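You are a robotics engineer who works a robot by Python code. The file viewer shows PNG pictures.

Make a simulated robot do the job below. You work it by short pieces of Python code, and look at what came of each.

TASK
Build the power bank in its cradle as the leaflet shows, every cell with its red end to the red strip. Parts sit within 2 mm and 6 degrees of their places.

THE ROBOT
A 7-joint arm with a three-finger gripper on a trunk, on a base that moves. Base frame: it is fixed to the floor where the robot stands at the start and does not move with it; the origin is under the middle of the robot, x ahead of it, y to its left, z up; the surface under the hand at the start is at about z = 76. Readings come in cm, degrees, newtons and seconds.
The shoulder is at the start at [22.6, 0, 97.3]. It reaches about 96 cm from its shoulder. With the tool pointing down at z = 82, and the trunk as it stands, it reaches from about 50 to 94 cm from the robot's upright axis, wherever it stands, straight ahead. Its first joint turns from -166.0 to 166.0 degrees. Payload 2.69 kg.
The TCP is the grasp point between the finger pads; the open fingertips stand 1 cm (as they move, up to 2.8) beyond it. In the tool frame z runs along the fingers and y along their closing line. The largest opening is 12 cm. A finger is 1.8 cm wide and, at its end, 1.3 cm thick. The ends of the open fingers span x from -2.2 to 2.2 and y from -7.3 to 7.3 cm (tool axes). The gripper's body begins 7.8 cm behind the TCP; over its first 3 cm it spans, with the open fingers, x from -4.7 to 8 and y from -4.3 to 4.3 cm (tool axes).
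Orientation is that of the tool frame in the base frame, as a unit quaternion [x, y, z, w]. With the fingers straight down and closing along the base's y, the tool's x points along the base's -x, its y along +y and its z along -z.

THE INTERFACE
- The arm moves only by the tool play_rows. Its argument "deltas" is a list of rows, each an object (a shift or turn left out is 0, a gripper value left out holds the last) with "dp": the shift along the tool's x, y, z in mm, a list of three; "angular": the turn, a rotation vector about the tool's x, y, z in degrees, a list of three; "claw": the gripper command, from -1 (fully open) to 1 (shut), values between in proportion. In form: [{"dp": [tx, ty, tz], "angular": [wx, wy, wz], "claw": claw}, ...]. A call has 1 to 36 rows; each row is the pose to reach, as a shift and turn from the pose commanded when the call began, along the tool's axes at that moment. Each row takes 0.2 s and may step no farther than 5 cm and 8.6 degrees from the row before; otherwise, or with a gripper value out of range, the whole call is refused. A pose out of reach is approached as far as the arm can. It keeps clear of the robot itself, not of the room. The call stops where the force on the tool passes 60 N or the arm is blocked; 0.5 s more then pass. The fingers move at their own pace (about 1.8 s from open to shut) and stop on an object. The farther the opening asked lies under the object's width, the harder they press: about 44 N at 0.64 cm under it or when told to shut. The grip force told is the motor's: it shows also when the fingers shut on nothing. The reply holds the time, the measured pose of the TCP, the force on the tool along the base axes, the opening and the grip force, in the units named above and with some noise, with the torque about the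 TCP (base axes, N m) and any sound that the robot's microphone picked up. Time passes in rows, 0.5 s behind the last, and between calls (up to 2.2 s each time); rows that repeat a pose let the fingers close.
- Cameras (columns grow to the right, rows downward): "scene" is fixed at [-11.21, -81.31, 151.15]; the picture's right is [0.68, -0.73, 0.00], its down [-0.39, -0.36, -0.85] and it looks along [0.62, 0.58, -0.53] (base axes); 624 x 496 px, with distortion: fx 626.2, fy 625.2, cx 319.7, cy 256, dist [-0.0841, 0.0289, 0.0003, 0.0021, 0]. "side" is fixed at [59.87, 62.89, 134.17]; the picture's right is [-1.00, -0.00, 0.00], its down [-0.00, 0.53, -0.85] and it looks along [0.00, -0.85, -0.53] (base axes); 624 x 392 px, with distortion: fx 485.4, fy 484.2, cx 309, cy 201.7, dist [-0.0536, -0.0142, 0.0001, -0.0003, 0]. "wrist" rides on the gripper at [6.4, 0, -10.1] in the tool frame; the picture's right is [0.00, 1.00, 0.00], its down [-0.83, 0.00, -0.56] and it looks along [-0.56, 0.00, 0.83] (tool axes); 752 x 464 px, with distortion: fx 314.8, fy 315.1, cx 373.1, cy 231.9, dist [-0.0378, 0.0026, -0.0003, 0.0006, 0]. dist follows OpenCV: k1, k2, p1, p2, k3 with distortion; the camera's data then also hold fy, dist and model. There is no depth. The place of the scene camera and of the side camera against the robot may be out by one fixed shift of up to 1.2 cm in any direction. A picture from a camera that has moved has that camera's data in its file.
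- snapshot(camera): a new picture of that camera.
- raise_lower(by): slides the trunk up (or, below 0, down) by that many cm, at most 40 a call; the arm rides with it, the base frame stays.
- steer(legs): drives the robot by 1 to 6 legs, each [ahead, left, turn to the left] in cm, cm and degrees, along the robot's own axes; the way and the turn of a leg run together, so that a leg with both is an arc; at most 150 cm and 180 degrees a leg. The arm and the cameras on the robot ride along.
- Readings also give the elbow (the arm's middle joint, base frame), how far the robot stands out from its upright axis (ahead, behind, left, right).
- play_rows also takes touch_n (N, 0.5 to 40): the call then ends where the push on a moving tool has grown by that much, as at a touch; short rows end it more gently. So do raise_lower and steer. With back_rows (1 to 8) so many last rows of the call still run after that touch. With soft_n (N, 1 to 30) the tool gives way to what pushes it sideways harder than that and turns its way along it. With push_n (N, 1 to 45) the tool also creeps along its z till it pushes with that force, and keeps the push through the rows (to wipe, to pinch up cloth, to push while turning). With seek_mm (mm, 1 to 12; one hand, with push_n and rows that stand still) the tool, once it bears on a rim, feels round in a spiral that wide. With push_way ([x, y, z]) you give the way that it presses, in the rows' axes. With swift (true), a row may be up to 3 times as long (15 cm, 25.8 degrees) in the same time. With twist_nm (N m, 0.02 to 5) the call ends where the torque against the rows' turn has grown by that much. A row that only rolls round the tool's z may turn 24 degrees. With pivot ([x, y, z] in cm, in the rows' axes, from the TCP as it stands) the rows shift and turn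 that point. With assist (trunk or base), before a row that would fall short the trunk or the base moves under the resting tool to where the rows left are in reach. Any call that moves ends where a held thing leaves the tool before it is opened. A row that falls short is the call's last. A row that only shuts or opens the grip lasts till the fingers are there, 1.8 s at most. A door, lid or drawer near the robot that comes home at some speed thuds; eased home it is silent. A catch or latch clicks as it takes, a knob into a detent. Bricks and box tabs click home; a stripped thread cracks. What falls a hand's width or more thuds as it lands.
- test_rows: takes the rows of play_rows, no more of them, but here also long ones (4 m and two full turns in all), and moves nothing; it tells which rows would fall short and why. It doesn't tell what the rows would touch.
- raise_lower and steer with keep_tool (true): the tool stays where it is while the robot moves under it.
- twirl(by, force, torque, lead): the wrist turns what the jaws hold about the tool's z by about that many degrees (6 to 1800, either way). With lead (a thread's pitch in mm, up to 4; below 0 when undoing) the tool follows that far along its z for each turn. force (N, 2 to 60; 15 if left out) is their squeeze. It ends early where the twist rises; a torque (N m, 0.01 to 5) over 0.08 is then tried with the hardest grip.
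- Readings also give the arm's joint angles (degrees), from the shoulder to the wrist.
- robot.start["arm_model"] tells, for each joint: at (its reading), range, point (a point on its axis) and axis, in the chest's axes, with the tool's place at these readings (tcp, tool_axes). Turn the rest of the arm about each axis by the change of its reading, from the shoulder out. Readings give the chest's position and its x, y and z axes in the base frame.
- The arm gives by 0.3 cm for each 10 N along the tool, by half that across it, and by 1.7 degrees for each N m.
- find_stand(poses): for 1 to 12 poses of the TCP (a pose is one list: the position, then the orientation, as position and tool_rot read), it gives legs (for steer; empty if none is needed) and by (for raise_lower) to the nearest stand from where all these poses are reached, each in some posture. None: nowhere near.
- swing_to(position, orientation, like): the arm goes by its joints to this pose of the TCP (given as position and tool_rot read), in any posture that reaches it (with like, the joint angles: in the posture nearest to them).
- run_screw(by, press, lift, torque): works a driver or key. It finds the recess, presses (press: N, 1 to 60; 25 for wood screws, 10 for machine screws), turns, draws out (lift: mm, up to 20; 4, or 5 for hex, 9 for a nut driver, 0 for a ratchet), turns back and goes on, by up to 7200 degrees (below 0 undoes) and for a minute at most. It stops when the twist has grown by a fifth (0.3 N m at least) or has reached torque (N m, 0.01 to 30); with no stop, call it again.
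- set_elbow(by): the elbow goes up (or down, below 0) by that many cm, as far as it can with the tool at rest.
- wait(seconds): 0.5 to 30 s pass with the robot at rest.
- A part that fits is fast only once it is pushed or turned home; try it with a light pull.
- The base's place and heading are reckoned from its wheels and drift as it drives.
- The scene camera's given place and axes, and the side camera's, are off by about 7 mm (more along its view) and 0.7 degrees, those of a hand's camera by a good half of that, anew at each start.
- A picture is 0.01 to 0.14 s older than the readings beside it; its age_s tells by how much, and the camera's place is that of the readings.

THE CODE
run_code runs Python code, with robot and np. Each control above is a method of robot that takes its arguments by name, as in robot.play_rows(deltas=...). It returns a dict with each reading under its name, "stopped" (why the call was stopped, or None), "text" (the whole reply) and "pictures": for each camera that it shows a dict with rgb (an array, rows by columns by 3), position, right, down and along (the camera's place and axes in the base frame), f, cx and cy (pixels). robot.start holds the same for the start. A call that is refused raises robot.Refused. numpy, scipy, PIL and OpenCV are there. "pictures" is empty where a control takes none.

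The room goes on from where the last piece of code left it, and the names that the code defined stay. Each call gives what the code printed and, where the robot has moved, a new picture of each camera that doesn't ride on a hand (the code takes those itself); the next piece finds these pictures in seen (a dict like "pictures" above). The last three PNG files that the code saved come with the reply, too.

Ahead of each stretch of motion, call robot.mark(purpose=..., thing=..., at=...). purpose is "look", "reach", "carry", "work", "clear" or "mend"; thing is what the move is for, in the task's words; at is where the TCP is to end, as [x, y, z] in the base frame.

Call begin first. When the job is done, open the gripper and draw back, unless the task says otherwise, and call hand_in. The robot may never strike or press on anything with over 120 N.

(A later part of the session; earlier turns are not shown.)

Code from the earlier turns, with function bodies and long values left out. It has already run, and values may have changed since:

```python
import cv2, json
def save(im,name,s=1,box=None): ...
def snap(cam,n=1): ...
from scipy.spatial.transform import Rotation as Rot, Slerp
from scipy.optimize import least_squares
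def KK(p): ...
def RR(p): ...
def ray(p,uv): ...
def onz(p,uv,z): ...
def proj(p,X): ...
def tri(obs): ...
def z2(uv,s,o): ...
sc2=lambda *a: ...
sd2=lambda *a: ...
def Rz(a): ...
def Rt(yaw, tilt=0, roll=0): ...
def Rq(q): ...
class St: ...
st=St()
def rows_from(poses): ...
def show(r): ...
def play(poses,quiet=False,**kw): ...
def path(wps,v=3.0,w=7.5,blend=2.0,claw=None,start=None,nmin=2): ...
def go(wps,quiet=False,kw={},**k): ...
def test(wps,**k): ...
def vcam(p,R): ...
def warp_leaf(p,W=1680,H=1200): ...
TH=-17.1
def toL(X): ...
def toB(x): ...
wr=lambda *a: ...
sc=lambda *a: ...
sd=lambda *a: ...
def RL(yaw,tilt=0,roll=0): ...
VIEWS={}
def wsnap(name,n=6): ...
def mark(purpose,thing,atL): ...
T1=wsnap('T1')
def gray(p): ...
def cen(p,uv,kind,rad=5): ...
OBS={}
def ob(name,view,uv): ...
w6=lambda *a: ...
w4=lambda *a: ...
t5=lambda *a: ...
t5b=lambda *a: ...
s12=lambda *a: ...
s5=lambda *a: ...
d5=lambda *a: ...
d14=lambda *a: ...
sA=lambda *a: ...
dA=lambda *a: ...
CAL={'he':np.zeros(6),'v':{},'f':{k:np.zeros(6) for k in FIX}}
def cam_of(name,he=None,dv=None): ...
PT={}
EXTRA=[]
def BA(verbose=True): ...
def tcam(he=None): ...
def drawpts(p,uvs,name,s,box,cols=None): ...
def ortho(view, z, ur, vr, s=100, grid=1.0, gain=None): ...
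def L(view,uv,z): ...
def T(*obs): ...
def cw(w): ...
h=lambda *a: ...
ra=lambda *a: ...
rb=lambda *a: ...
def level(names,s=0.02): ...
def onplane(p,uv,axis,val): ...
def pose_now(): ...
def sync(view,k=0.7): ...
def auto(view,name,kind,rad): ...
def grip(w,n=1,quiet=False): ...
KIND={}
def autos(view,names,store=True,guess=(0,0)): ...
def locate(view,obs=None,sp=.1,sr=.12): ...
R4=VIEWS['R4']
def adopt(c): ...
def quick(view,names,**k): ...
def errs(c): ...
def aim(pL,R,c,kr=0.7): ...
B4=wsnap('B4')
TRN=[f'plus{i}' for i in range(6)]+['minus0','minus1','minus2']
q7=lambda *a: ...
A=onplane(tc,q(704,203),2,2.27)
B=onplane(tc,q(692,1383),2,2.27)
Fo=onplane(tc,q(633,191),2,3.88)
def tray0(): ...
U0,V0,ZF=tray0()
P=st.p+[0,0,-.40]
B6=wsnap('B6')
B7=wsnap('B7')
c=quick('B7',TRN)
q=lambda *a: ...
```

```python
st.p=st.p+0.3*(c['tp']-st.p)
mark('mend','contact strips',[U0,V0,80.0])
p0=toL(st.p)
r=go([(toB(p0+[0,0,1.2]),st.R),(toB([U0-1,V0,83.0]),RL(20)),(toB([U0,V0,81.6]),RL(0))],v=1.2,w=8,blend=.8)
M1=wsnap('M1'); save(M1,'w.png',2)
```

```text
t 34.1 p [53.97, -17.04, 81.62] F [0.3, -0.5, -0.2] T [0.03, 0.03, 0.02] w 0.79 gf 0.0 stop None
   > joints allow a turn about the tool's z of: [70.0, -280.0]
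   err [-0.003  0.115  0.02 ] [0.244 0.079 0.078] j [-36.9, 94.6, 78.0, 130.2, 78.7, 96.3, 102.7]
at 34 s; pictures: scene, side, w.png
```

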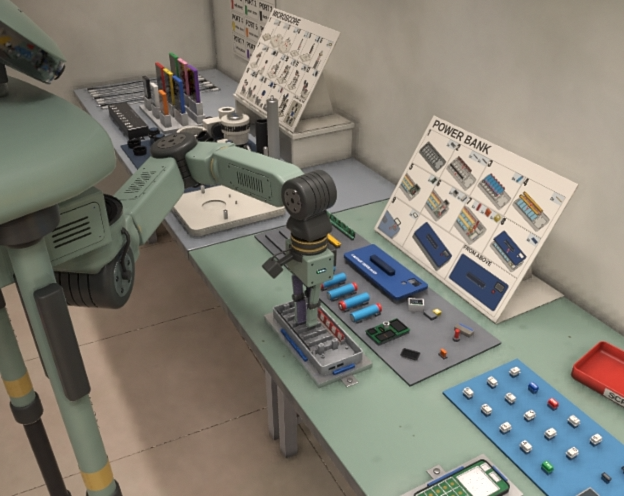

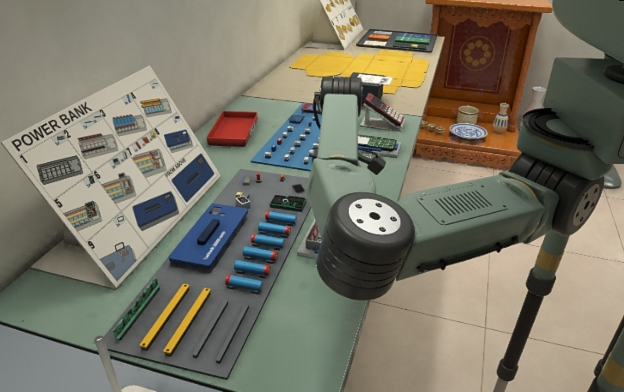

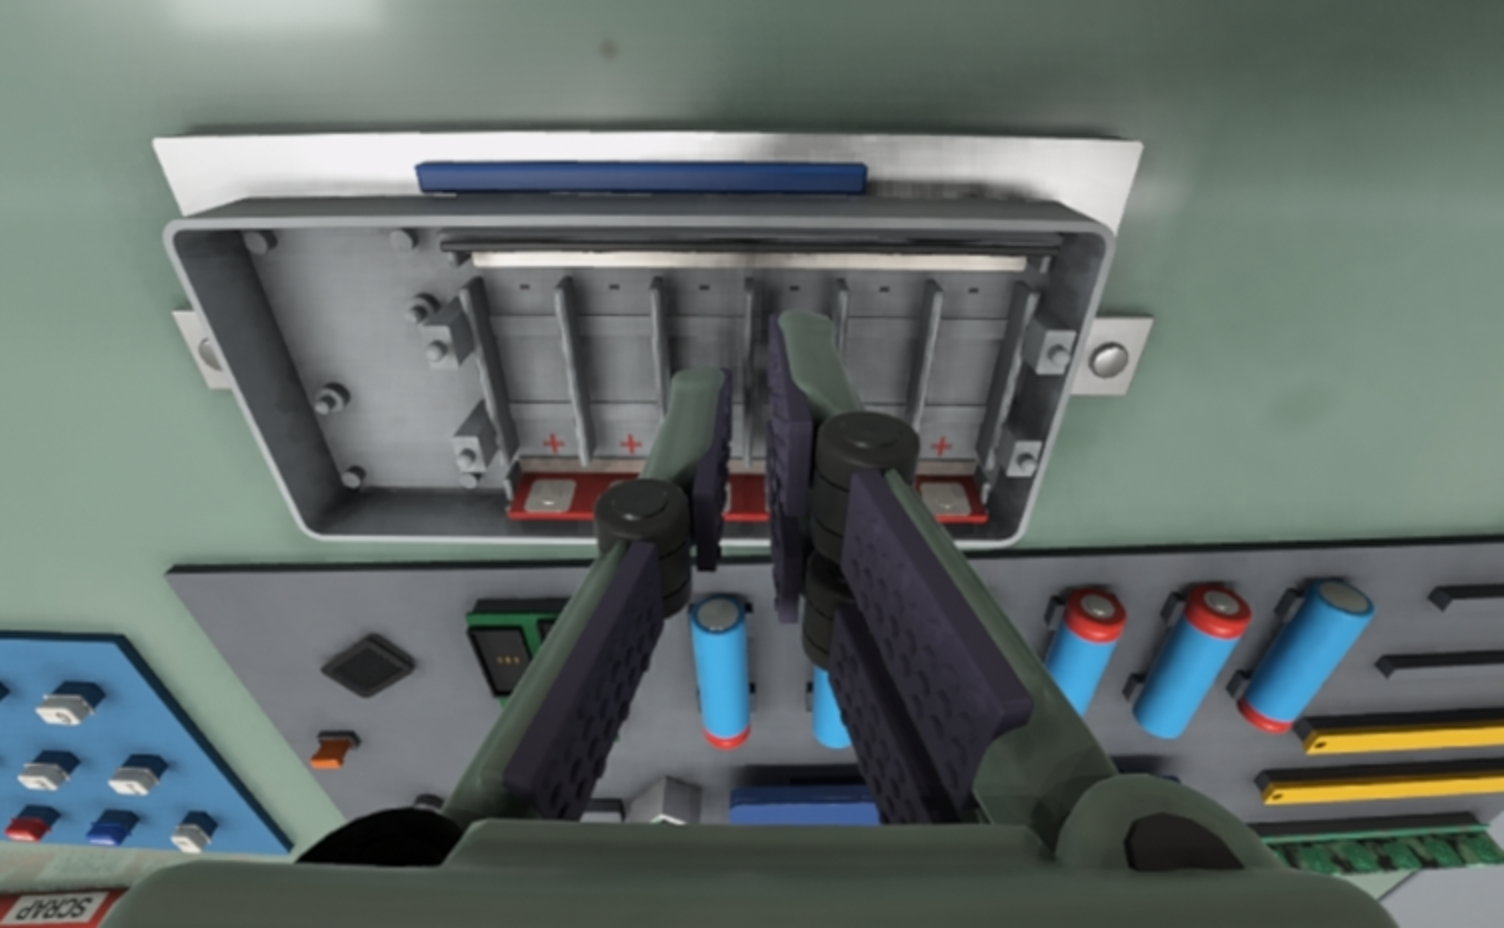

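```python
TRM=['plus0','plus1','plus5']+[f'minus{i}' for i in range(6)]
c=quick('M1',TRM)
save(M1,'a.png',7,(70,60,290,290)); save(M1,'b.png',7,(420,60,600,290))
```

```text
plus0 [ 2.1 -0.1] plus1 [ 2.2 -0.1] plus5 [ 2.2 -0.4] minus0 [ 2.6 -0.1] minus1 [ 2.6 -0.2] minus2 [ 2.8 -0.2] minus3 [ 2.5 -0.2] minus4 [ 2.5 -0.3] minus5 [ 2.6 -0.3] 
locate M1 d [-0.028 -0.122  0.009  0.019  0.001 -0.033] rms 0.08 max 0.2 TCP L [-0.653  1.943 81.594] rot [0.264 0.06  0.012] cmd [-0.593  1.905 81.6  ]
plus0 [-0.1  0.1] plus1 [-0.   0.1] plus5 [ 0.  -0.1] minus0 [0.  0.1] minus1 [ 0.1 -0. ] minus2 [ 0.2 -0. ] minus3 [-0.1  0.1] minus4 [-0.  -0.1] minus5 [ 0. -0.] 
locate M1 d [-0.028 -0.122  0.009  0.019  0.001 -0.033] rms 0.08 max 0.2 TCP L [-0.653  1.943 81.594] rot [0.264 0.06  0.012] cmd [-0.593  1.905 81.6  ]
at 34 s; pictures: a.png, b.png
```

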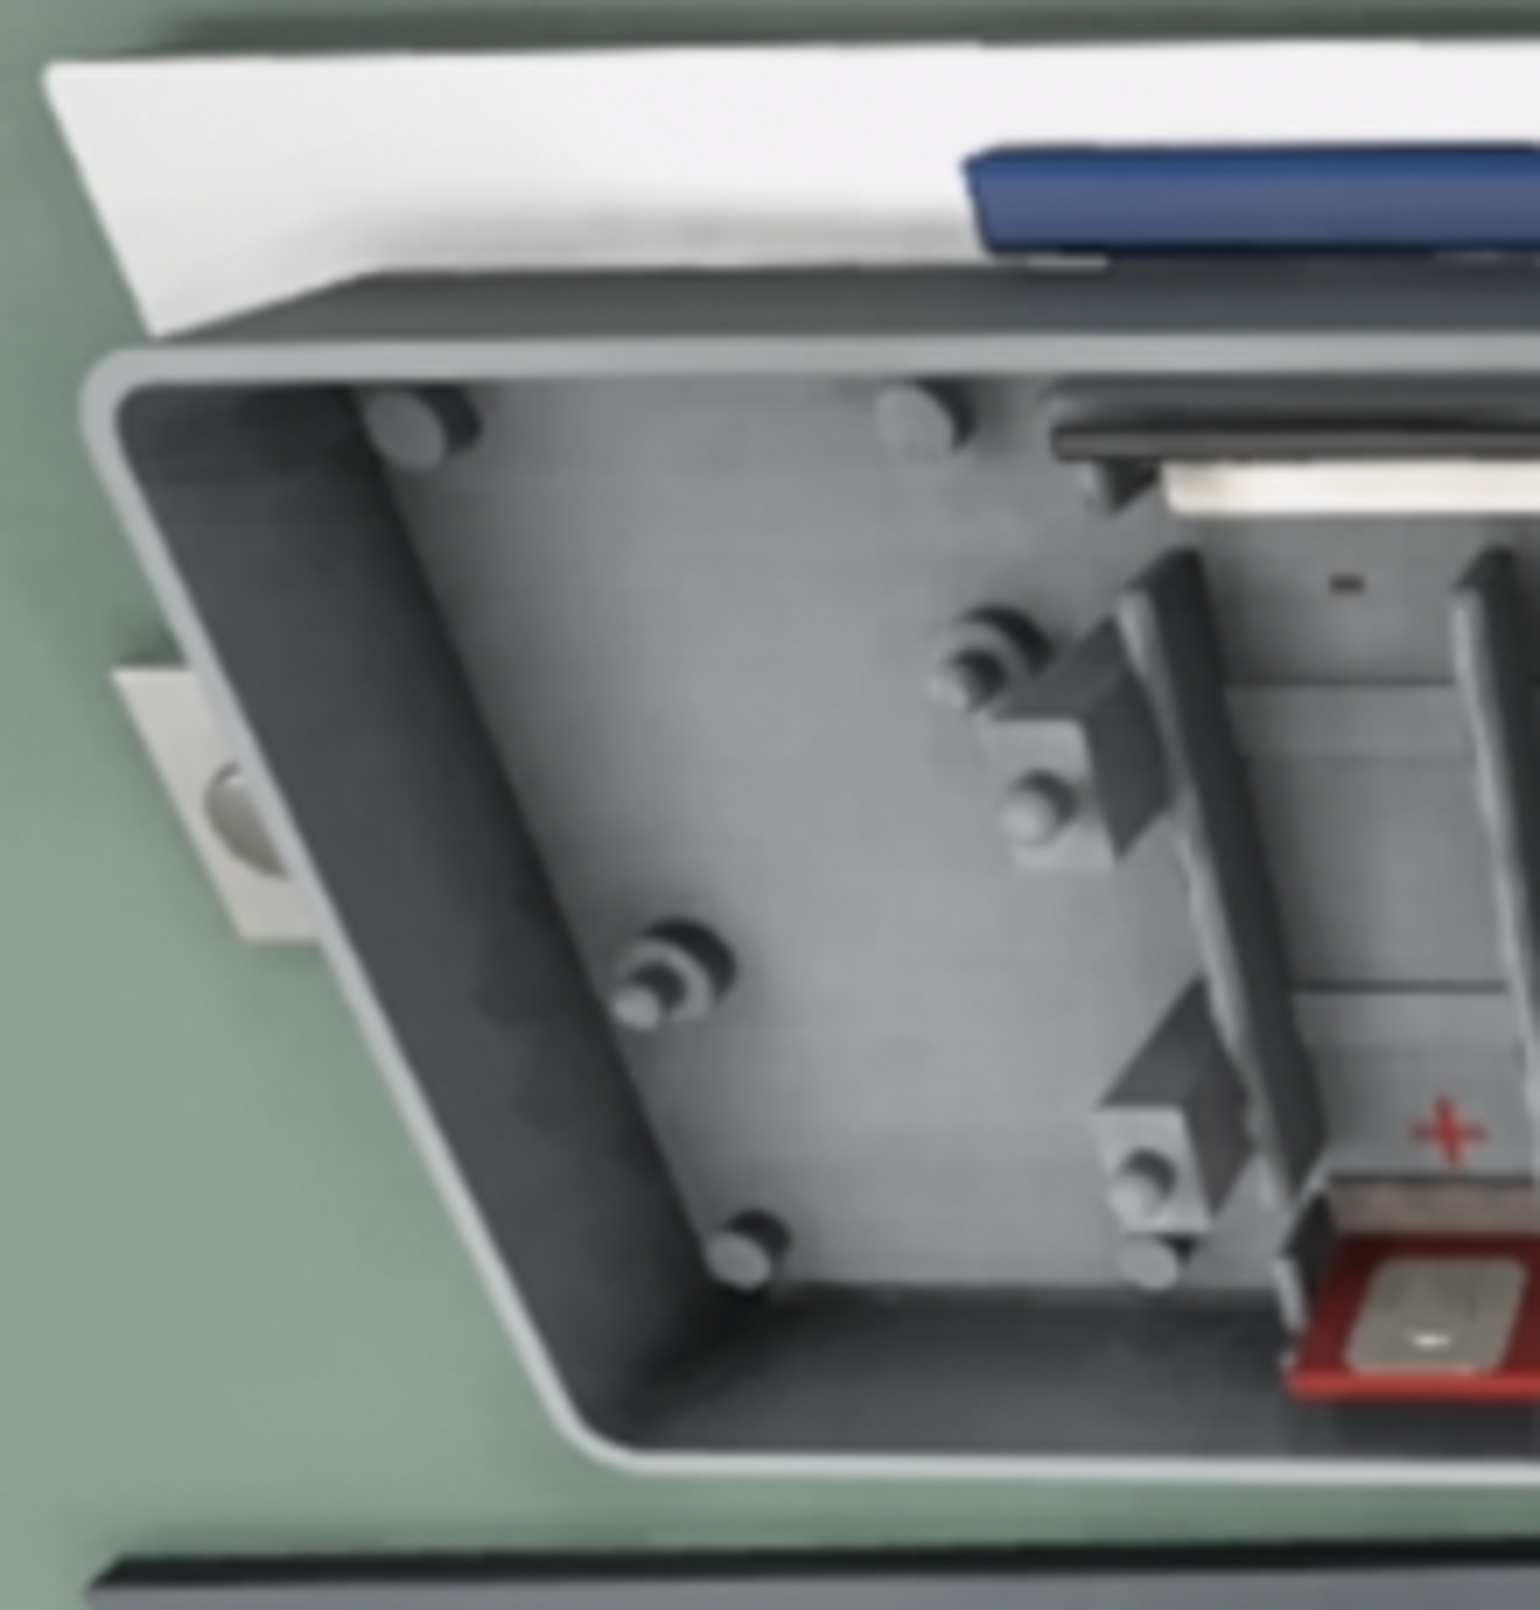

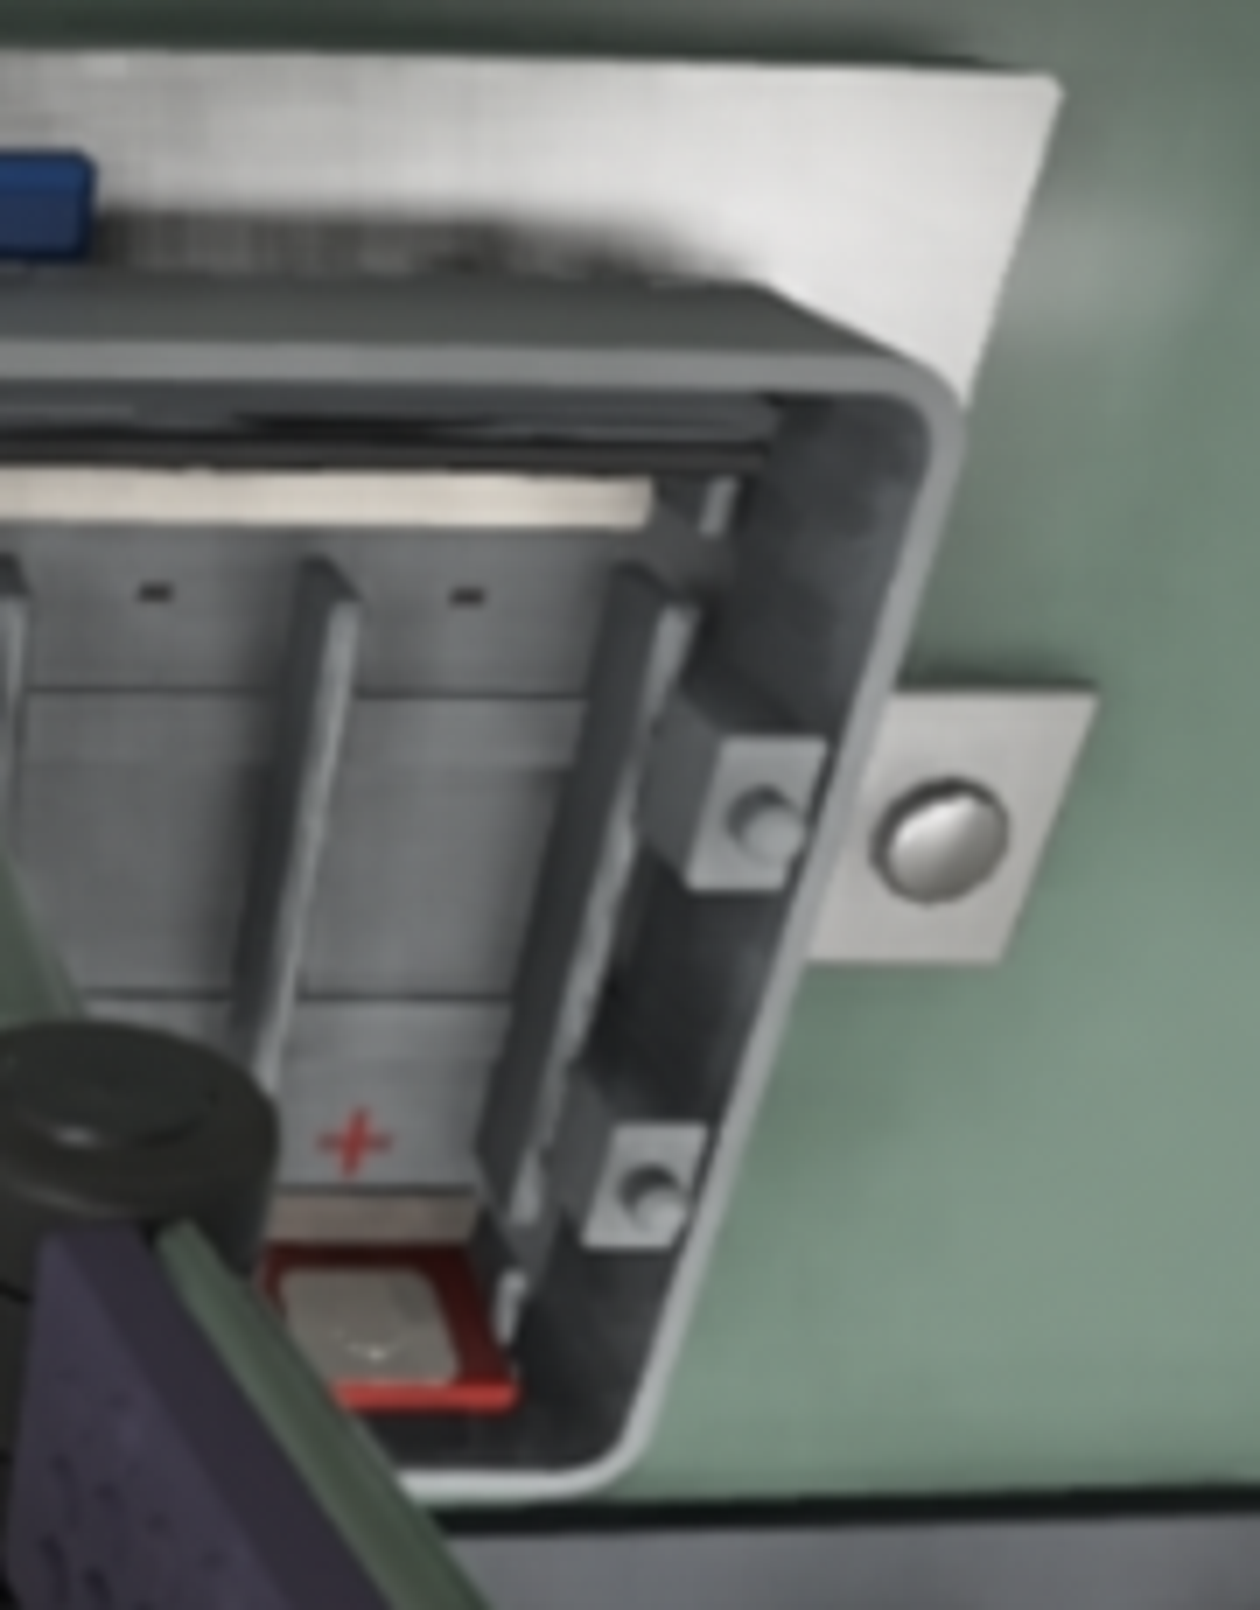

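```python
ma=lambda *a:z2(a,7,(70,60)); mb=lambda *a:z2(a,7,(420,60))
for k,a in dict(pinFR=ma(1137,1196),pinNR=ma(1025,818),pinPCB=ma(953,688),pinPCB2=ma(636,1008),bossN=ma(913,418),bossF=ma(1150,1263),bossN2=ma(405,430),bossF2=ma(738,1260),plate4=ma(42,63),plate3=mb(1066,76),pinNL=mb(777,832),pinFL=mb(662,1211)).items(): ob(k,'M1',a)
ob('pinPCB2','W0',w6(279,518)); ob('bossN2','W0',w6(311,222)); ob('bossF2','W0',w6(232,676))
ob('pinFL','T1',t5(361,1410)); ob('pinFL','W0',w6(1334,934)); ob('pinNL','T1',t5(568,1413)); ob('pinNL','W0',w6(1420,766))
ob('spot2','M1',cen(M1,h(608,48),'dark',7)); ob('spot2','T1',cen(T1,t5(1067,616),'dark',6)); ob('spot2','B4',cen(B4,z2((992,514),4.5,(220,0)),'dark',6)); ob('spot2','R4',cen(R4,h(1129,238),'dark',6))
# keep only useful views in the big fit
for k in OBS:
    for v in('B1b','B7','R7'): OBS[k].pop(v,None)
EXTRA.append(level(['pinFR','pinNR','pinFL','pinNL'],.03)); EXTRA.append(level(['bossN','bossF','bossN2','bossF2'],.03))
BA(False); c=locate('M1'); U0,V0,ZF=tray0(); print(U0,V0,ZF)
for k in('pinFR','pinNR','pinFL','pinNL','pinPCB','pinPCB2','bossN','bossF','bossN2','bossF2'): print(k,toL(PT[k])-[U0,V0,0])
P,Rg=aim([U0-0.75,V0,80.0],RL(0),c)
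r=play(path([(P,Rg)],v=.6),touch_n=4)
if not r['stopped']:
    d=toB([1,0,0])-toB([0,0,0])
    r=play([(P-d*s,Rg,None) for s in(.12,.22,.32,.42,.5)],touch_n=3)
M2=wsnap('M2'); c=quick('M2',TRM); save(M2,'a.png',4.5,(200,100,550,300))
```

```text
he [ 0.608 -0.037  0.226  0.403 -0.031 -0.219] sd [0.028 0.031 0.032 0.087 0.085 0.107]
B1 [ 0.011  0.038  0.048  0.016 -0.027  0.019] rms 0.22 []
B2 [ 0.004  0.054  0.017  0.012 -0.009  0.03 ] rms 0.06 []
B4 [ 0.022 -0.004  0.052  0.01  -0.006 -0.016] rms 0.13 []
B5 [ 0.022  0.09  -0.011  0.024  0.002  0.033] rms 0.08 []
B6 [-0.057  0.045 -0.027  0.012  0.026 -0.02 ] rms 0.07 []
D [-0.247 -0.621 -0.405  0.086  0.294 -0.126] rms 0.17 []
M1 [-0.023 -0.089 -0.02  -0.006 -0.03  -0.016] rms 0.18 []
R1 [ 0.058 -0.049 -0.015 -0.012  0.003 -0.014] rms 0.15 []
R2 [-0.067 -0.037 -0.052 -0.025  0.024 -0.032] rms 0.15 []
R4 [ 0.071 -0.    -0.065 -0.05  -0.03  -0.005] rms 0.17 []
R5 [ 0.013  0.034 -0.002  0.016  0.003 -0.027] rms 0.06 []
R6 [-0.09   0.013  0.044  0.007  0.029  0.017] rms 0.17 []
S [ 0.027 -0.103 -0.605 -0.139 -0.128  0.566] rms 0.25 []
T1 [ 0.043 -0.056  0.009 -0.016 -0.009  0.008] rms 0.12 []
W0 [-0.006 -0.036  0.025 -0.041  0.009  0.018] rms 0.23 [('pcbNL', array([0.2, 1.4]))]
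locate M1 d [-0.026 -0.092 -0.018  0.006 -0.059 -0.012] rms 0.17 max 0.5 TCP L [-0.66   1.973 81.566] rot [ 0.27  -0.001  0.033] cmd [-0.593  1.905 81.6  ]
-0.5650966092066311 1.9277354355719123 76.90961657850029
pinFR [ 1.392 -6.819 79.115]
pinNR [-1.395 -6.823 79.132]
pinFL [ 1.399  6.769 79.126]
pinNL [-1.424  6.772 79.13 ]
pinPCB [-1.651 -7.878 77.617]
pinPCB2 [  0.733 -10.908  77.716]
bossN [-3.315 -7.884 77.206]
bossF [ 3.318 -7.881 77.223]
bossN2 [ -3.273 -11.295  77.219]
bossF2 [  3.359 -11.314  77.211]
t 35.6 p [53.42, -16.91, 80.13] F [-0.3, -0.4, -0.4] T [-0.04, -0.03, 0.04] w 0.79 gf 0.2 stop None
   > joints allow a turn about the tool's z of: [70.0, -280.0]
   err [0.086 0.095 0.096] [ 0.198  0.057 -0.012] j [-37.4, 93.5, 80.0, 131.9, 80.6, 95.1, 102.0]
t 36.9 p [53.07, -16.82, 80.13] F [-1.2, 0.6, -0.8] T [0.0, -0.04, 0.03] w 0.79 gf 0.1 stop None
   > joints allow a turn about the tool's z of: [70.0, -280.0]
   err [0.214 0.038 0.096] [ 0.197  0.057 -0.126] j [-37.7, 93.5, 79.9, 132.7, 80.5, 95.1, 101.4]
plus0 [ 2.5 -2.9] plus1 [-10.8   6.4] plus5 [ 3.8 -3.4] minus0 [ 2.6 -4. ] minus1 [ 2.9 -4.1] minus2 [ 3.4 -4. ] minus3 [-3.2  1.9] minus4 [ 3.8 -4.6] minus5 [ 4.3 -4.7] 
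locate M2 d [ 0.148 -0.204  0.006  0.024  0.007 -0.104] rms 4.39 max 13.3 TCP L [-1.717  1.913 80.014] rot [ 0.324  0.037 -0.036] cmd [-1.748  1.86  80.034]
plus0 [ 0.1 -0. ] plus1 [-2.6  9.8] plus5 [ 0.2 -0.2] minus0 [ 0.2 -0.1] minus1 [ 0.1 -0.1] minus2 [0.2 0.1] minus3 [ 5. -9.] minus4 [-0.  -0.4] minus5 [ 0.2 -0.4] 
locate M2 d [ 0.156 -0.217  0.002  0.081  0.002 -0.103] rms 3.38 max 9.9 TCP L [-1.705  1.902 80.01 ] rot [ 0.38   0.049 -0.035] cmd [-1.748  1.86  80.034]
at 37 s; pictures: scene, side, a.png
```

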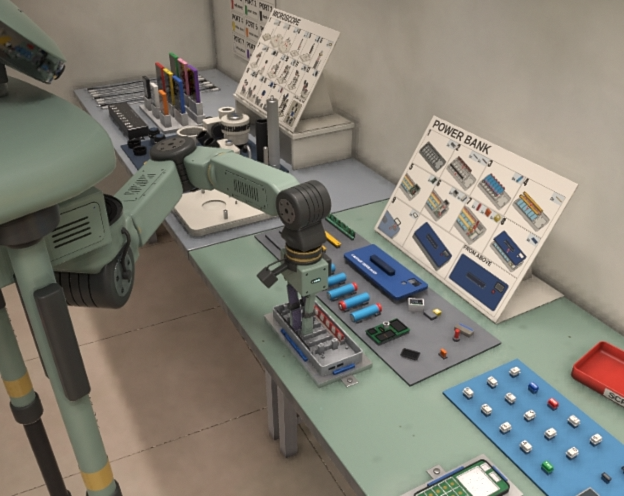

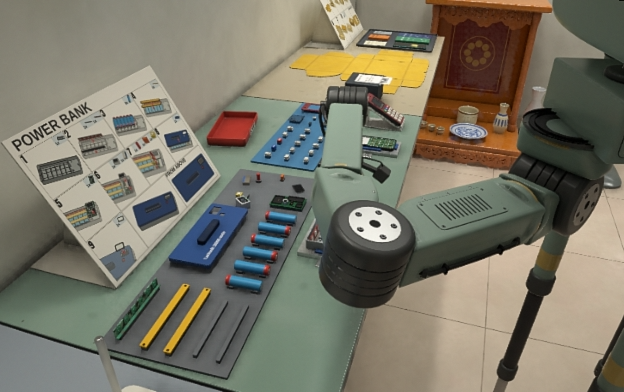

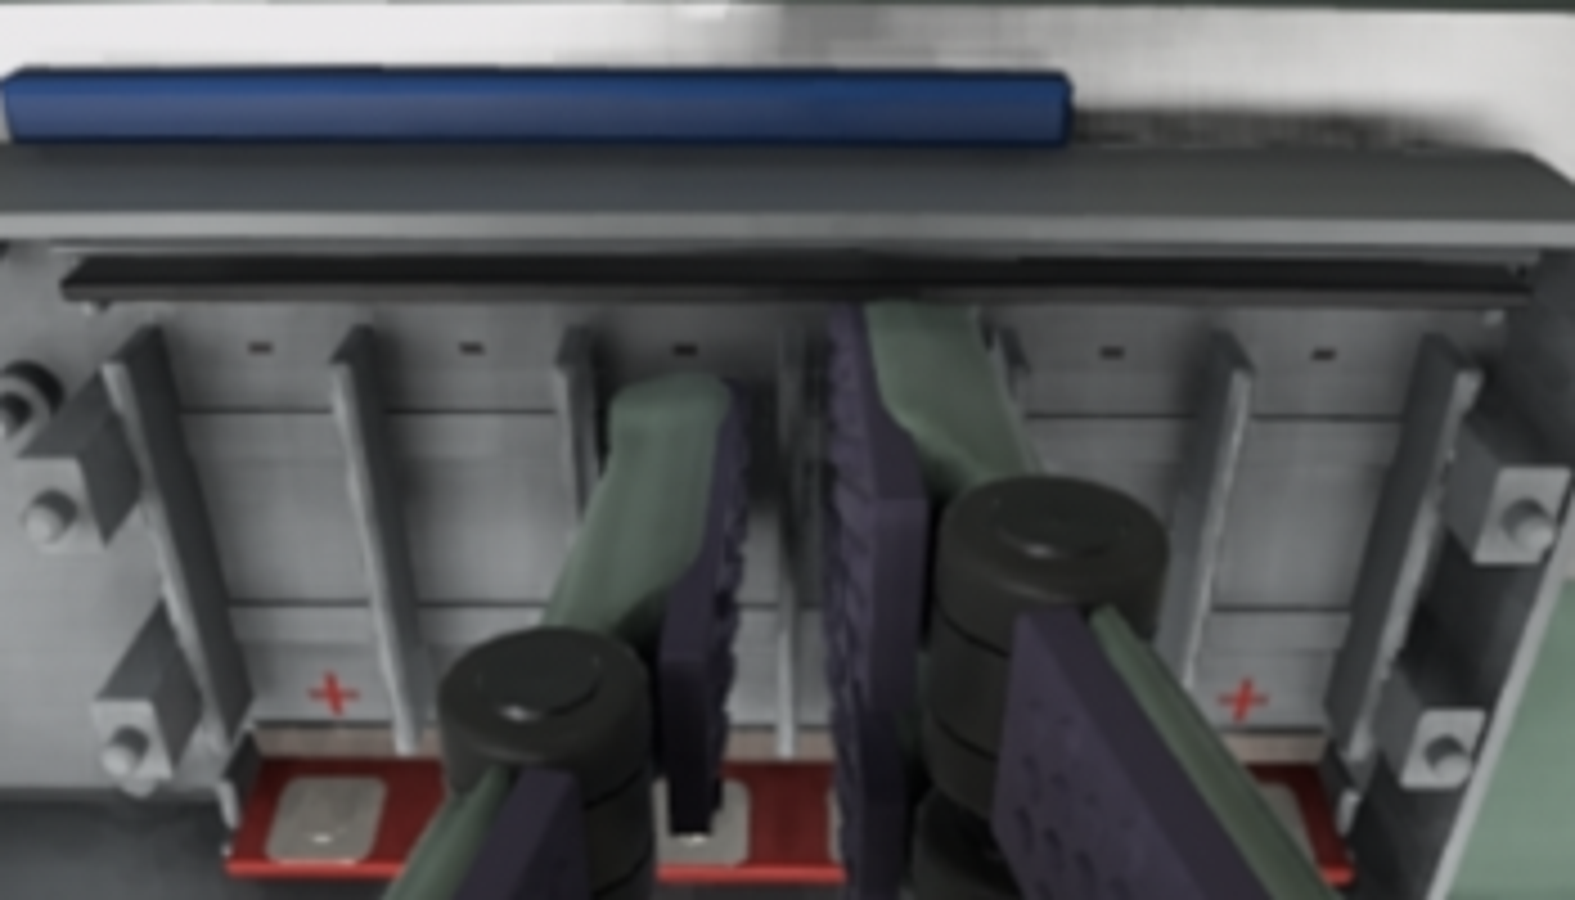

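```python
def quick(view,names,thr=.9,verbose=True,extra=None):
    V=VIEWS[view]; CAL['v'][view]=np.zeros(6)
    for k in OBS: OBS[k].pop(view,None)
    def detect(c,shift,names):
        o={}
        for k in names:
            kind,rr=KIND[k]; d=(PT[k]-c['position'])@c['along']; uv=proj(c,PT[k])+shift
            if d<2 or not(4<uv[0]<747 and 4<uv[1]<459): continue
            u2=cen(V,uv,kind,max(3,rr*315/d))
            if np.all(np.isfinite(u2)): o[k]=u2
        return o
    def fit(o):
        X=np.array([PT[k] for k in o]); U=np.array(list(o.values()))
        def f(d):
            e=(proj(cam_of(view,None,d),X)-U).ravel()/.3
            return np.r_[d/np.r_[.1,.1,.1,.1,.1,.1],e]
        d=least_squares(f,np.zeros(6),loss='soft_l1',f_scale=2).x
        return d,np.abs(proj(cam_of(view,None,d),X)-U).max(1)
    best=None
    for sh in [(0,0),(3,0),(-3,0),(0,3),(0,-3),(3,3),(3,-3),(-3,3),(-3,-3)]:
        o=detect(cam_of(view,None,np.zeros(6)),np.array(sh),names); o.update(extra or {})
        for it in range(2):
            while True:
                d,e=fit(o)
                if e.max()<thr or len(o)<=2: break
                o.pop(list(o)[int(e.argmax())])
            if it==0: o=detect(cam_of(view,None,d),np.zeros(2),names); o.update(extra or {})
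        score=len(o)-e.mean()-np.linalg.norm(d[:3])
        if best is None or score>best[0]: best=(score,d,o,e)
        if len(o)>=max(4,.7*len(names)): break
    _,d,o,e=best; CAL['v'][view]=d; c=cam_of(view); VIEWS[view]['obs']=o
    if verbose: print('locate',view,list(o),'d',d[:3],'max',e.max().round(1),'TCP',toL(c['tp']),'rel',toL(c['tp'])-[U0,V0,0],'rot',Rot.from_matrix(c['tR']@st.R.T).as_rotvec(degrees=True)@Rz(TH),'cmd',toL(st.p))
    return c
c=quick('M2',TRM)
q=lambda *a:z2(a,4.5,(200,100))
for z in(78.5,78.6): print(L('M2',q(62,291),z)-[U0,V0,0],L('M2',q(1530,297),z)-[U0,V0,0],L('M2',q(228,872),z)-[U0,V0,0],L('M2',q(1352,877),z)-[U0,V0,0])
print('before',L('M1',ma(1053,445),78.58)-[U0,V0,0],L('M1',mb(768,462),78.58)-[U0,V0,0],L('M1',ma(1287,1385),78.58)-[U0,V0,0],L('M1',mb(518,1395),78.58)-[U0,V0,0])
```

```text
locate M2 ['plus0', 'plus5', 'minus0', 'minus1', 'minus2', 'minus4', 'minus5'] d [ 0.151 -0.212  0.012] max 0.3 TCP [-1.713  1.906 80.02 ] rel [-1.148 -0.022 80.02 ] rot [ 0.341  0.022 -0.053] cmd [-1.748  1.86  80.034]
[-3.37  -6.379 78.5  ] [-3.415  6.404 78.5  ] [ 3.631 -6.398 78.5  ] [ 3.577  6.462 78.5  ]
[-3.41  -6.324 78.6  ] [-3.455  6.348 78.6  ] [ 3.531 -6.344 78.6  ] [ 3.477  6.405 78.6  ]
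before [-3.507 -6.342 78.58 ] [-3.517  6.359 78.58 ] [ 3.493 -6.365 78.58 ] [ 3.465  6.41  78.58 ]
at 37 s; pictures: none, as the robot has not moved
```

```python
d=toB([1,0,0])-toB([0,0,0]); P=st.p.copy(); Rg=st.R
r=play([(P+d*s,Rg,None) for s in(.5,1.1,1.7,2.0,2.15,2.27,2.37)],touch_n=3)
M3=wsnap('M3'); c=quick('M3',TRM); save(M3,'a.png',4.5,(200,70,550,280))
```

```text
t 38.8 p [55.05, -17.41, 80.16] F [-1.1, 1.3, -0.2] T [0.02, -0.02, 0.0] w 0.79 gf 0.0 stop None
   > joints allow a turn about the tool's z of: [60.0, -280.0]
   err [-0.071  0.145  0.126] [ 0.197  0.057 -0.126] j [-36.4, 93.5, 80.6, 128.7, 81.2, 95.2, 104.1]
locate M3 ['plus0', 'plus1', 'plus5', 'minus0', 'minus1', 'minus2', 'minus3', 'minus4', 'minus5'] d [-0.005 -0.11   0.003] max 0.3 TCP [ 0.484  1.916 80.021] rel [ 1.05  -0.012 80.021] rot [ 0.15   0.195 -0.019] cmd [ 0.622  1.86  80.034]
at 39 s; pictures: scene, side, a.png
```

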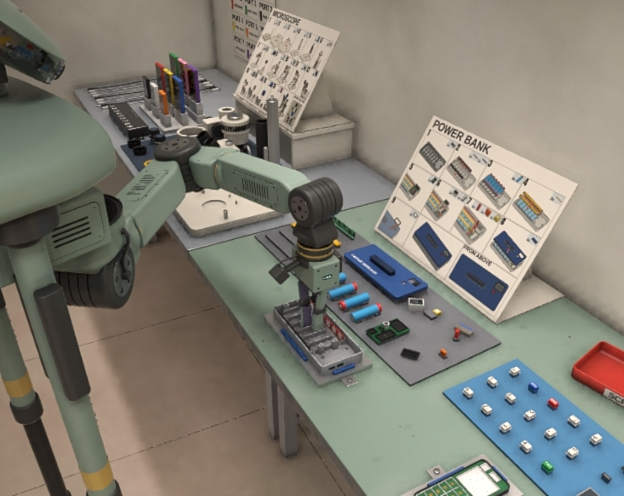

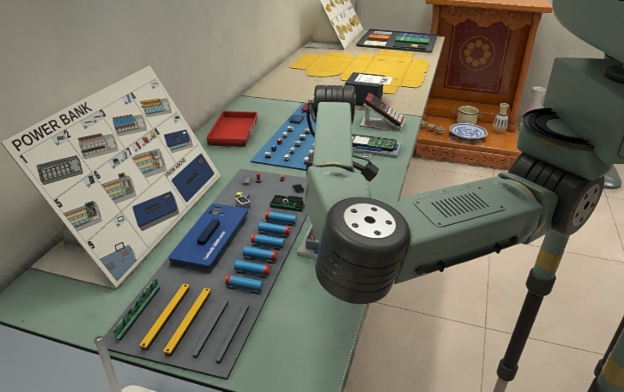

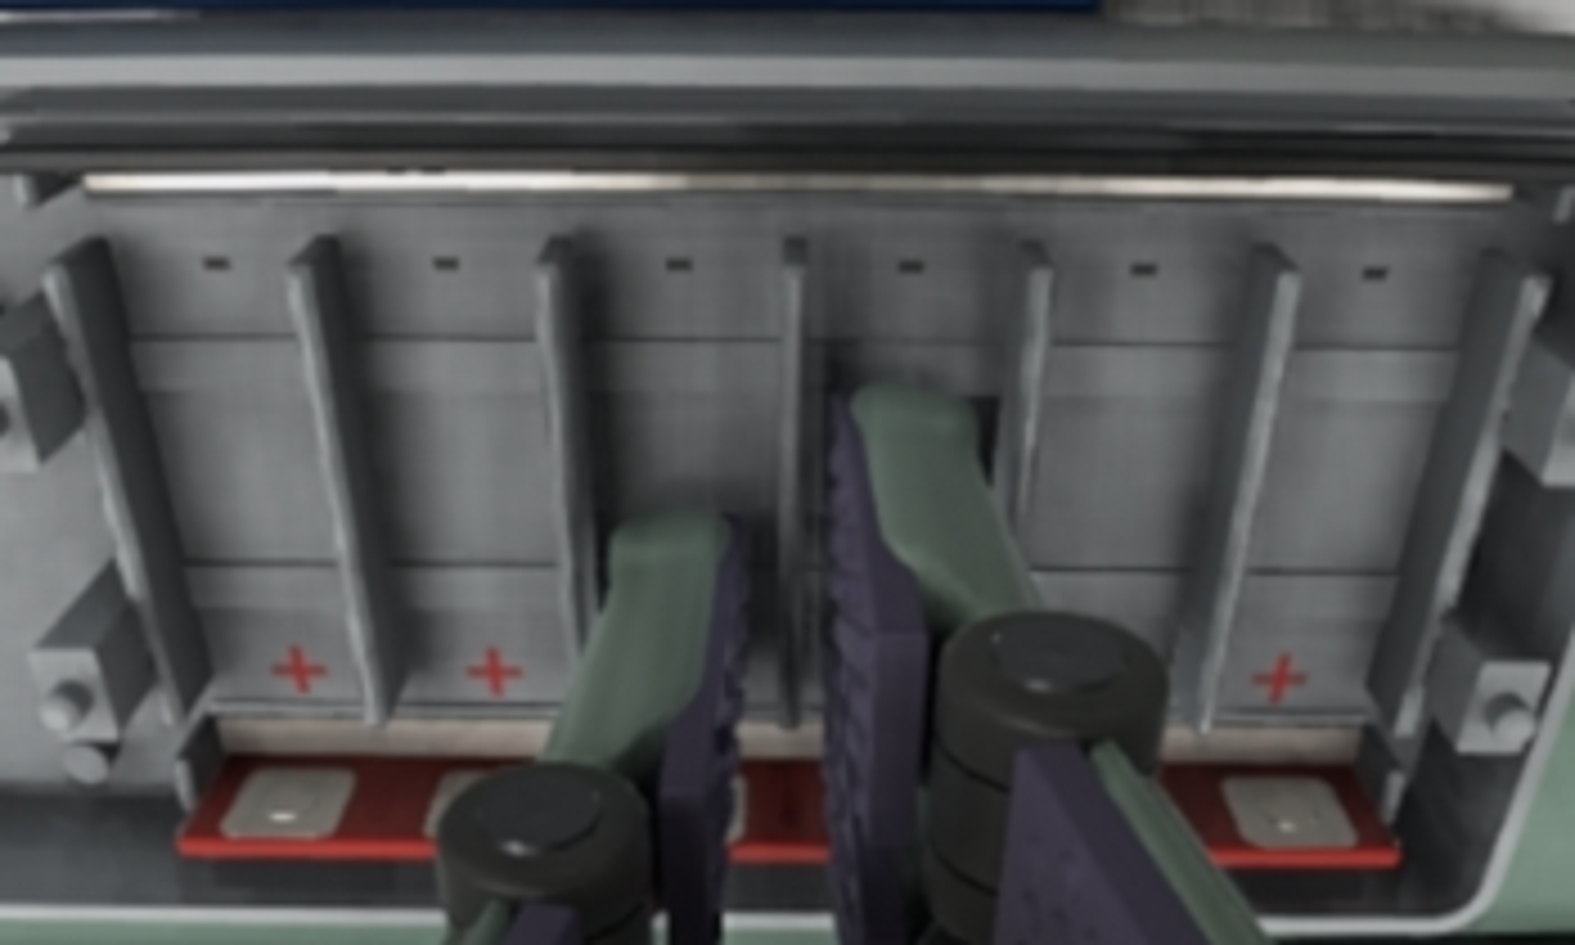

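```python
q=lambda *a:z2(a,4.5,(200,70))
for z in(78.55,): print('top',L('M3',q(178,848),z)-[U0,V0,0],L('M3',q(1402,856),z)-[U0,V0,0])
for z in(76.97,): print('root',L('M3',q(226,756),z)-[U0,V0,0],L('M3',q(1355,764),z)-[U0,V0,0],'edge',L('M3',q(220,720),z)-[U0,V0,0],L('M3',q(1358,731),z)-[U0,V0,0],'black edge',L('M3',q(85,193),z)-[U0,V0,0],L('M3',q(1510,199),z)-[U0,V0,0])
z=77.25
a=ortho('T1',z,(7,18),(-2,24),55); b=ortho('W0',z,(7,18),(-2,24),55); e=ortho('M1',z,(7,18),(-2,24),55)
save(np.vstack([a,b,e]),'a.png')
```

```text
top [ 3.479 -6.405 78.55 ] [ 3.422  6.42  78.55 ]
root [ 3.399 -6.405 76.97 ] [ 3.355  6.43  76.97 ] edge [ 2.909 -6.369 76.97 ] [ 2.907  6.359 76.97 ] black edge [-2.779 -6.419 76.97 ] [-2.836  6.425 76.97 ]
at 39 s; pictures: a.png
```

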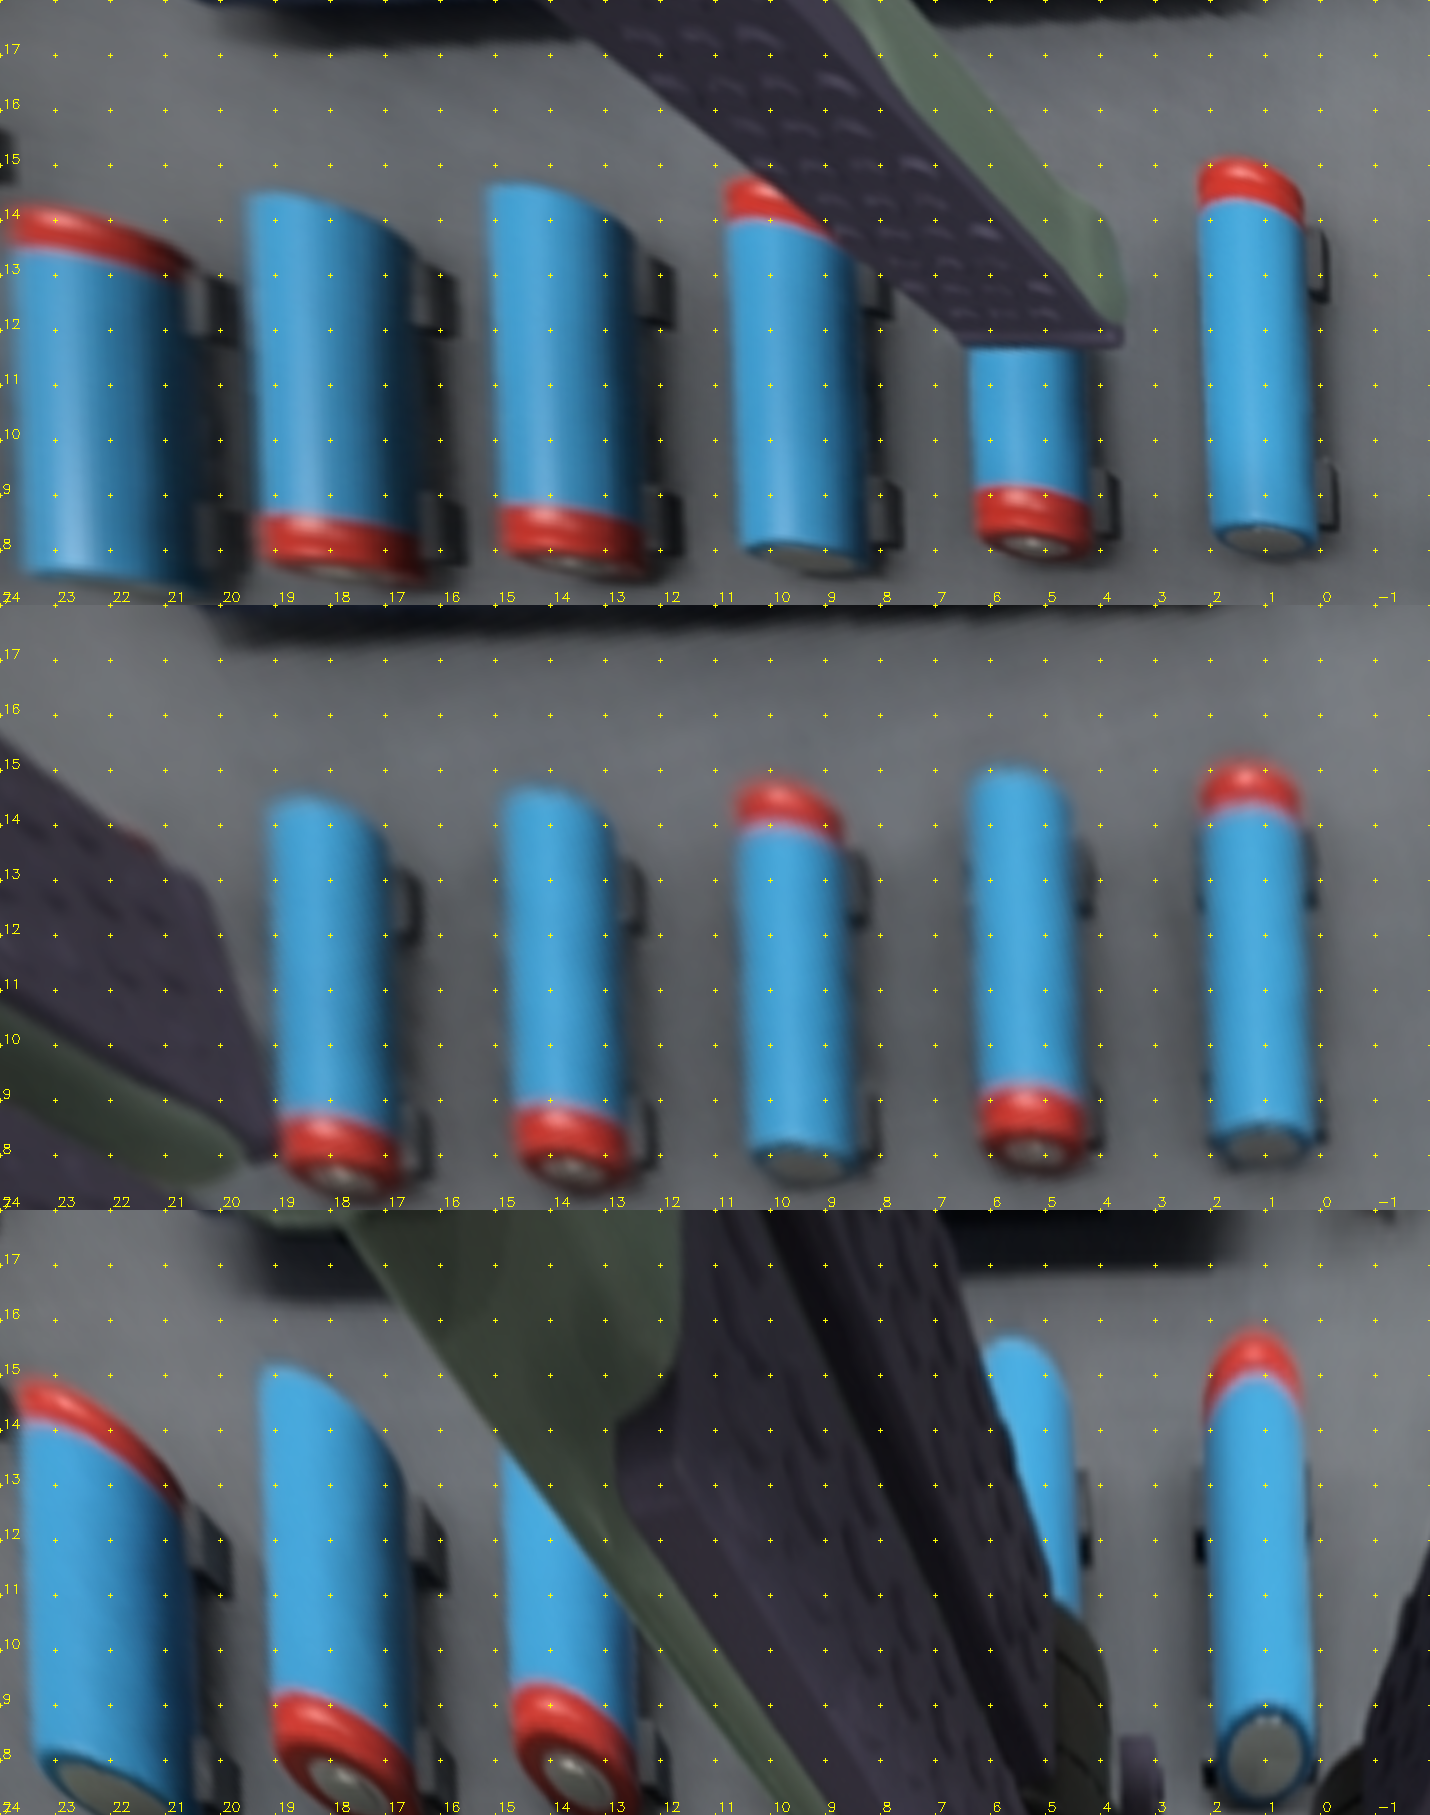

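```python
from scipy.spatial import ConvexHull
from scipy.ndimage import binary_fill_holes
def sdist(poly,pts):
    # signed distance to convex polygon (outside positive), by half planes
    hq=ConvexHull(poly).equations
    return (pts@hq[:,:2].T+hq[:,2]).max(1)
def cylpts(cen_,ax,Lg,r,rr=.1,n=48):
    ax=ax/np.linalg.norm(ax); e1=np.cross(ax,[0,0,1.]); e1/=np.linalg.norm(e1); e2=np.cross(ax,e1); t=np.linspace(0,2*np.pi,n,endpoint=False)
    ring=np.outer(np.cos(t),e1)+np.outer(np.sin(t),e2)
    return np.vstack([cen_+s*ax*(Lg/2-a)+ring*(r-b) for s in(1,-1) for a,b in((0,rr),(.3*rr,.3*rr),(rr,0))])
def cell_contour(p,poly,S=4,marg=7):
    x0,y0=np.maximum(poly.min(0)-marg-2,0).astype(int); x1,y1=np.minimum(poly.max(0)+marg+2,p['rgb'].shape[1::-1]).astype(int)
    im=cv2.resize(p['rgb'][y0:y1,x0:x1].astype(np.float32),None,fx=S,fy=S,interpolation=cv2.INTER_CUBIC)
    ch=np.maximum(im[...,2]-im[...,0]-6,(im[...,0]-im[...,1])*.9)
    loc=cv2.dilate(ch,np.ones((6*S+1,6*S+1),np.uint8)); m=(ch>np.maximum(.5*loc,24))
    m=cv2.morphologyEx(m.astype(np.uint8),cv2.MORPH_CLOSE,np.ones((3*S,3*S),np.uint8)); m=binary_fill_holes(m).astype(np.uint8)
    cs,_=cv2.findContours(m,cv2.RETR_EXTERNAL,cv2.CHAIN_APPROX_NONE); pts=np.vstack([c_[:,0] for c_ in cs]).astype(float)
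    pts=(pts+.5)/S-.5+[x0,y0]; d=sdist(poly,pts); return pts[np.abs(d)<marg-1][::3]
def axL(yaw,pitch=0): return Rz(TH+yaw)@np.array([np.cos(np.radians(pitch)),0,np.sin(np.radians(pitch))])
def fitcell(x0,views,free=(0,1,2,3),marg=7):
    x=np.array(x0,float) # u v z yaw L r
    cams=[cam_of(v) for v in views]
    for it in range(2):
        cs=[cell_contour(c_,proj(c_,cylpts(toB(x[:3]),axL(x[3]),x[4],x[5])),marg=marg if it==0 else 4) for c_ in cams]
        def f(y):
            z=x.copy(); z[list(free)]=y; Pn=cylpts(toB(z[:3]),axL(z[3]),z[4],z[5])
            return np.concatenate([sdist(proj(c_,Pn),k) for c_,k in zip(cams,cs)])
        s=least_squares(f,x[list(free)],loss='cauchy',f_scale=.5); x[list(free)]=s.x
    return x,np.median(np.abs(s.fun))
x,e=fitcell([11.35,1.15,77.25,2.3,6.5,.91],['T1','R4','R5','M1','W0'],free=range(6)); print(x,e)
CELL={0:x}
for i,vs in {1:['R4','R5','W0'],2:['T1','W0'],3:['T1','W0','M1'],4:['T1','W0','M1'],5:['T1','M1']}.items():
    y=x.copy(); y[:2]+=np.array([-.17,4.2])*i; y,e=fitcell(y,vs); CELL[i]=y; print(i,y,e)
```

```text
[11.402  1.148 77.281  2.352  6.24   0.865] 0.16992494290323634
1 [11.492  5.5   77.051  2.385  6.24   0.865] 0.21753021705409026
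2 [11.299  9.715 77.043  2.32   6.24   0.865] 0.2766955190434217
3 [11.089 13.899 77.064  3.114  6.24   0.865] 0.5574866600077257
4 [10.941 18.119 77.086  2.658  6.24   0.865] 0.7138280530560337
5 [10.566 22.044 77.23   2.171  6.24   0.865] 0.3112755983652278
at 39 s; pictures: none, as the robot has not moved
```

```python
def overlay(view,Pn_list,s=8,marg=12,pts=None,box=None):
    c_=cam_of(view) if isinstance(view,str) else view; uvs=[proj(c_,Pn) for Pn in Pn_list]; al=np.vstack(uvs)
    if box is None: x0,y0=np.maximum(al.min(0)-marg,0).astype(int); x1,y1=np.minimum(al.max(0)+marg,c_['rgb'].shape[1::-1]).astype(int)
    else: x0,y0,x1,y1=box
    im=cv2.resize(c_['rgb'][y0:y1,x0:x1],None,fx=s,fy=s,interpolation=cv2.INTER_CUBIC)
    for uv in uvs:
        hl=uv[ConvexHull(uv).vertices]; cv2.polylines(im,[np.round(((hl-[x0,y0]+.5)*s-.5)*16).astype(np.int32)],True,(255,255,0),1,cv2.LINE_AA,4)
    if pts is not None:
        for a in pts: cv2.circle(im,tuple(np.round((a-[x0,y0]+.5)*s-.5).astype(int)),1,(255,255,255),-1)
    return im
def tile(ims,W=1500):
    rows=[];cur=[];w=0
    for im in ims:
        if w+im.shape[1]>W and cur: rows.append(cur);cur=[];w=0
        cur.append(im);w+=im.shape[1]
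    rows.append(cur); W=max(sum(i.shape[1] for i in r_) for r_ in rows); out=[]
    for r_ in rows:
        H=max(i.shape[0] for i in r_); o=np.zeros((H,W,3),np.uint8); x=0
        for i in r_: o[:i.shape[0],x:x+i.shape[1]]=i; x+=i.shape[1]
        out.append(o)
    return np.vstack(out)
x=CELL[0]; Pn=cylpts(toB(x[:3]),axL(x[3]),x[4],x[5])
save(tile([overlay(v,[Pn],7,pts=cell_contour(cam_of(v),proj(cam_of(v),Pn))) for v in ['T1','W0','R5','M1']],1600),'a.png')
```

```text
at 39 s; pictures: a.png
```

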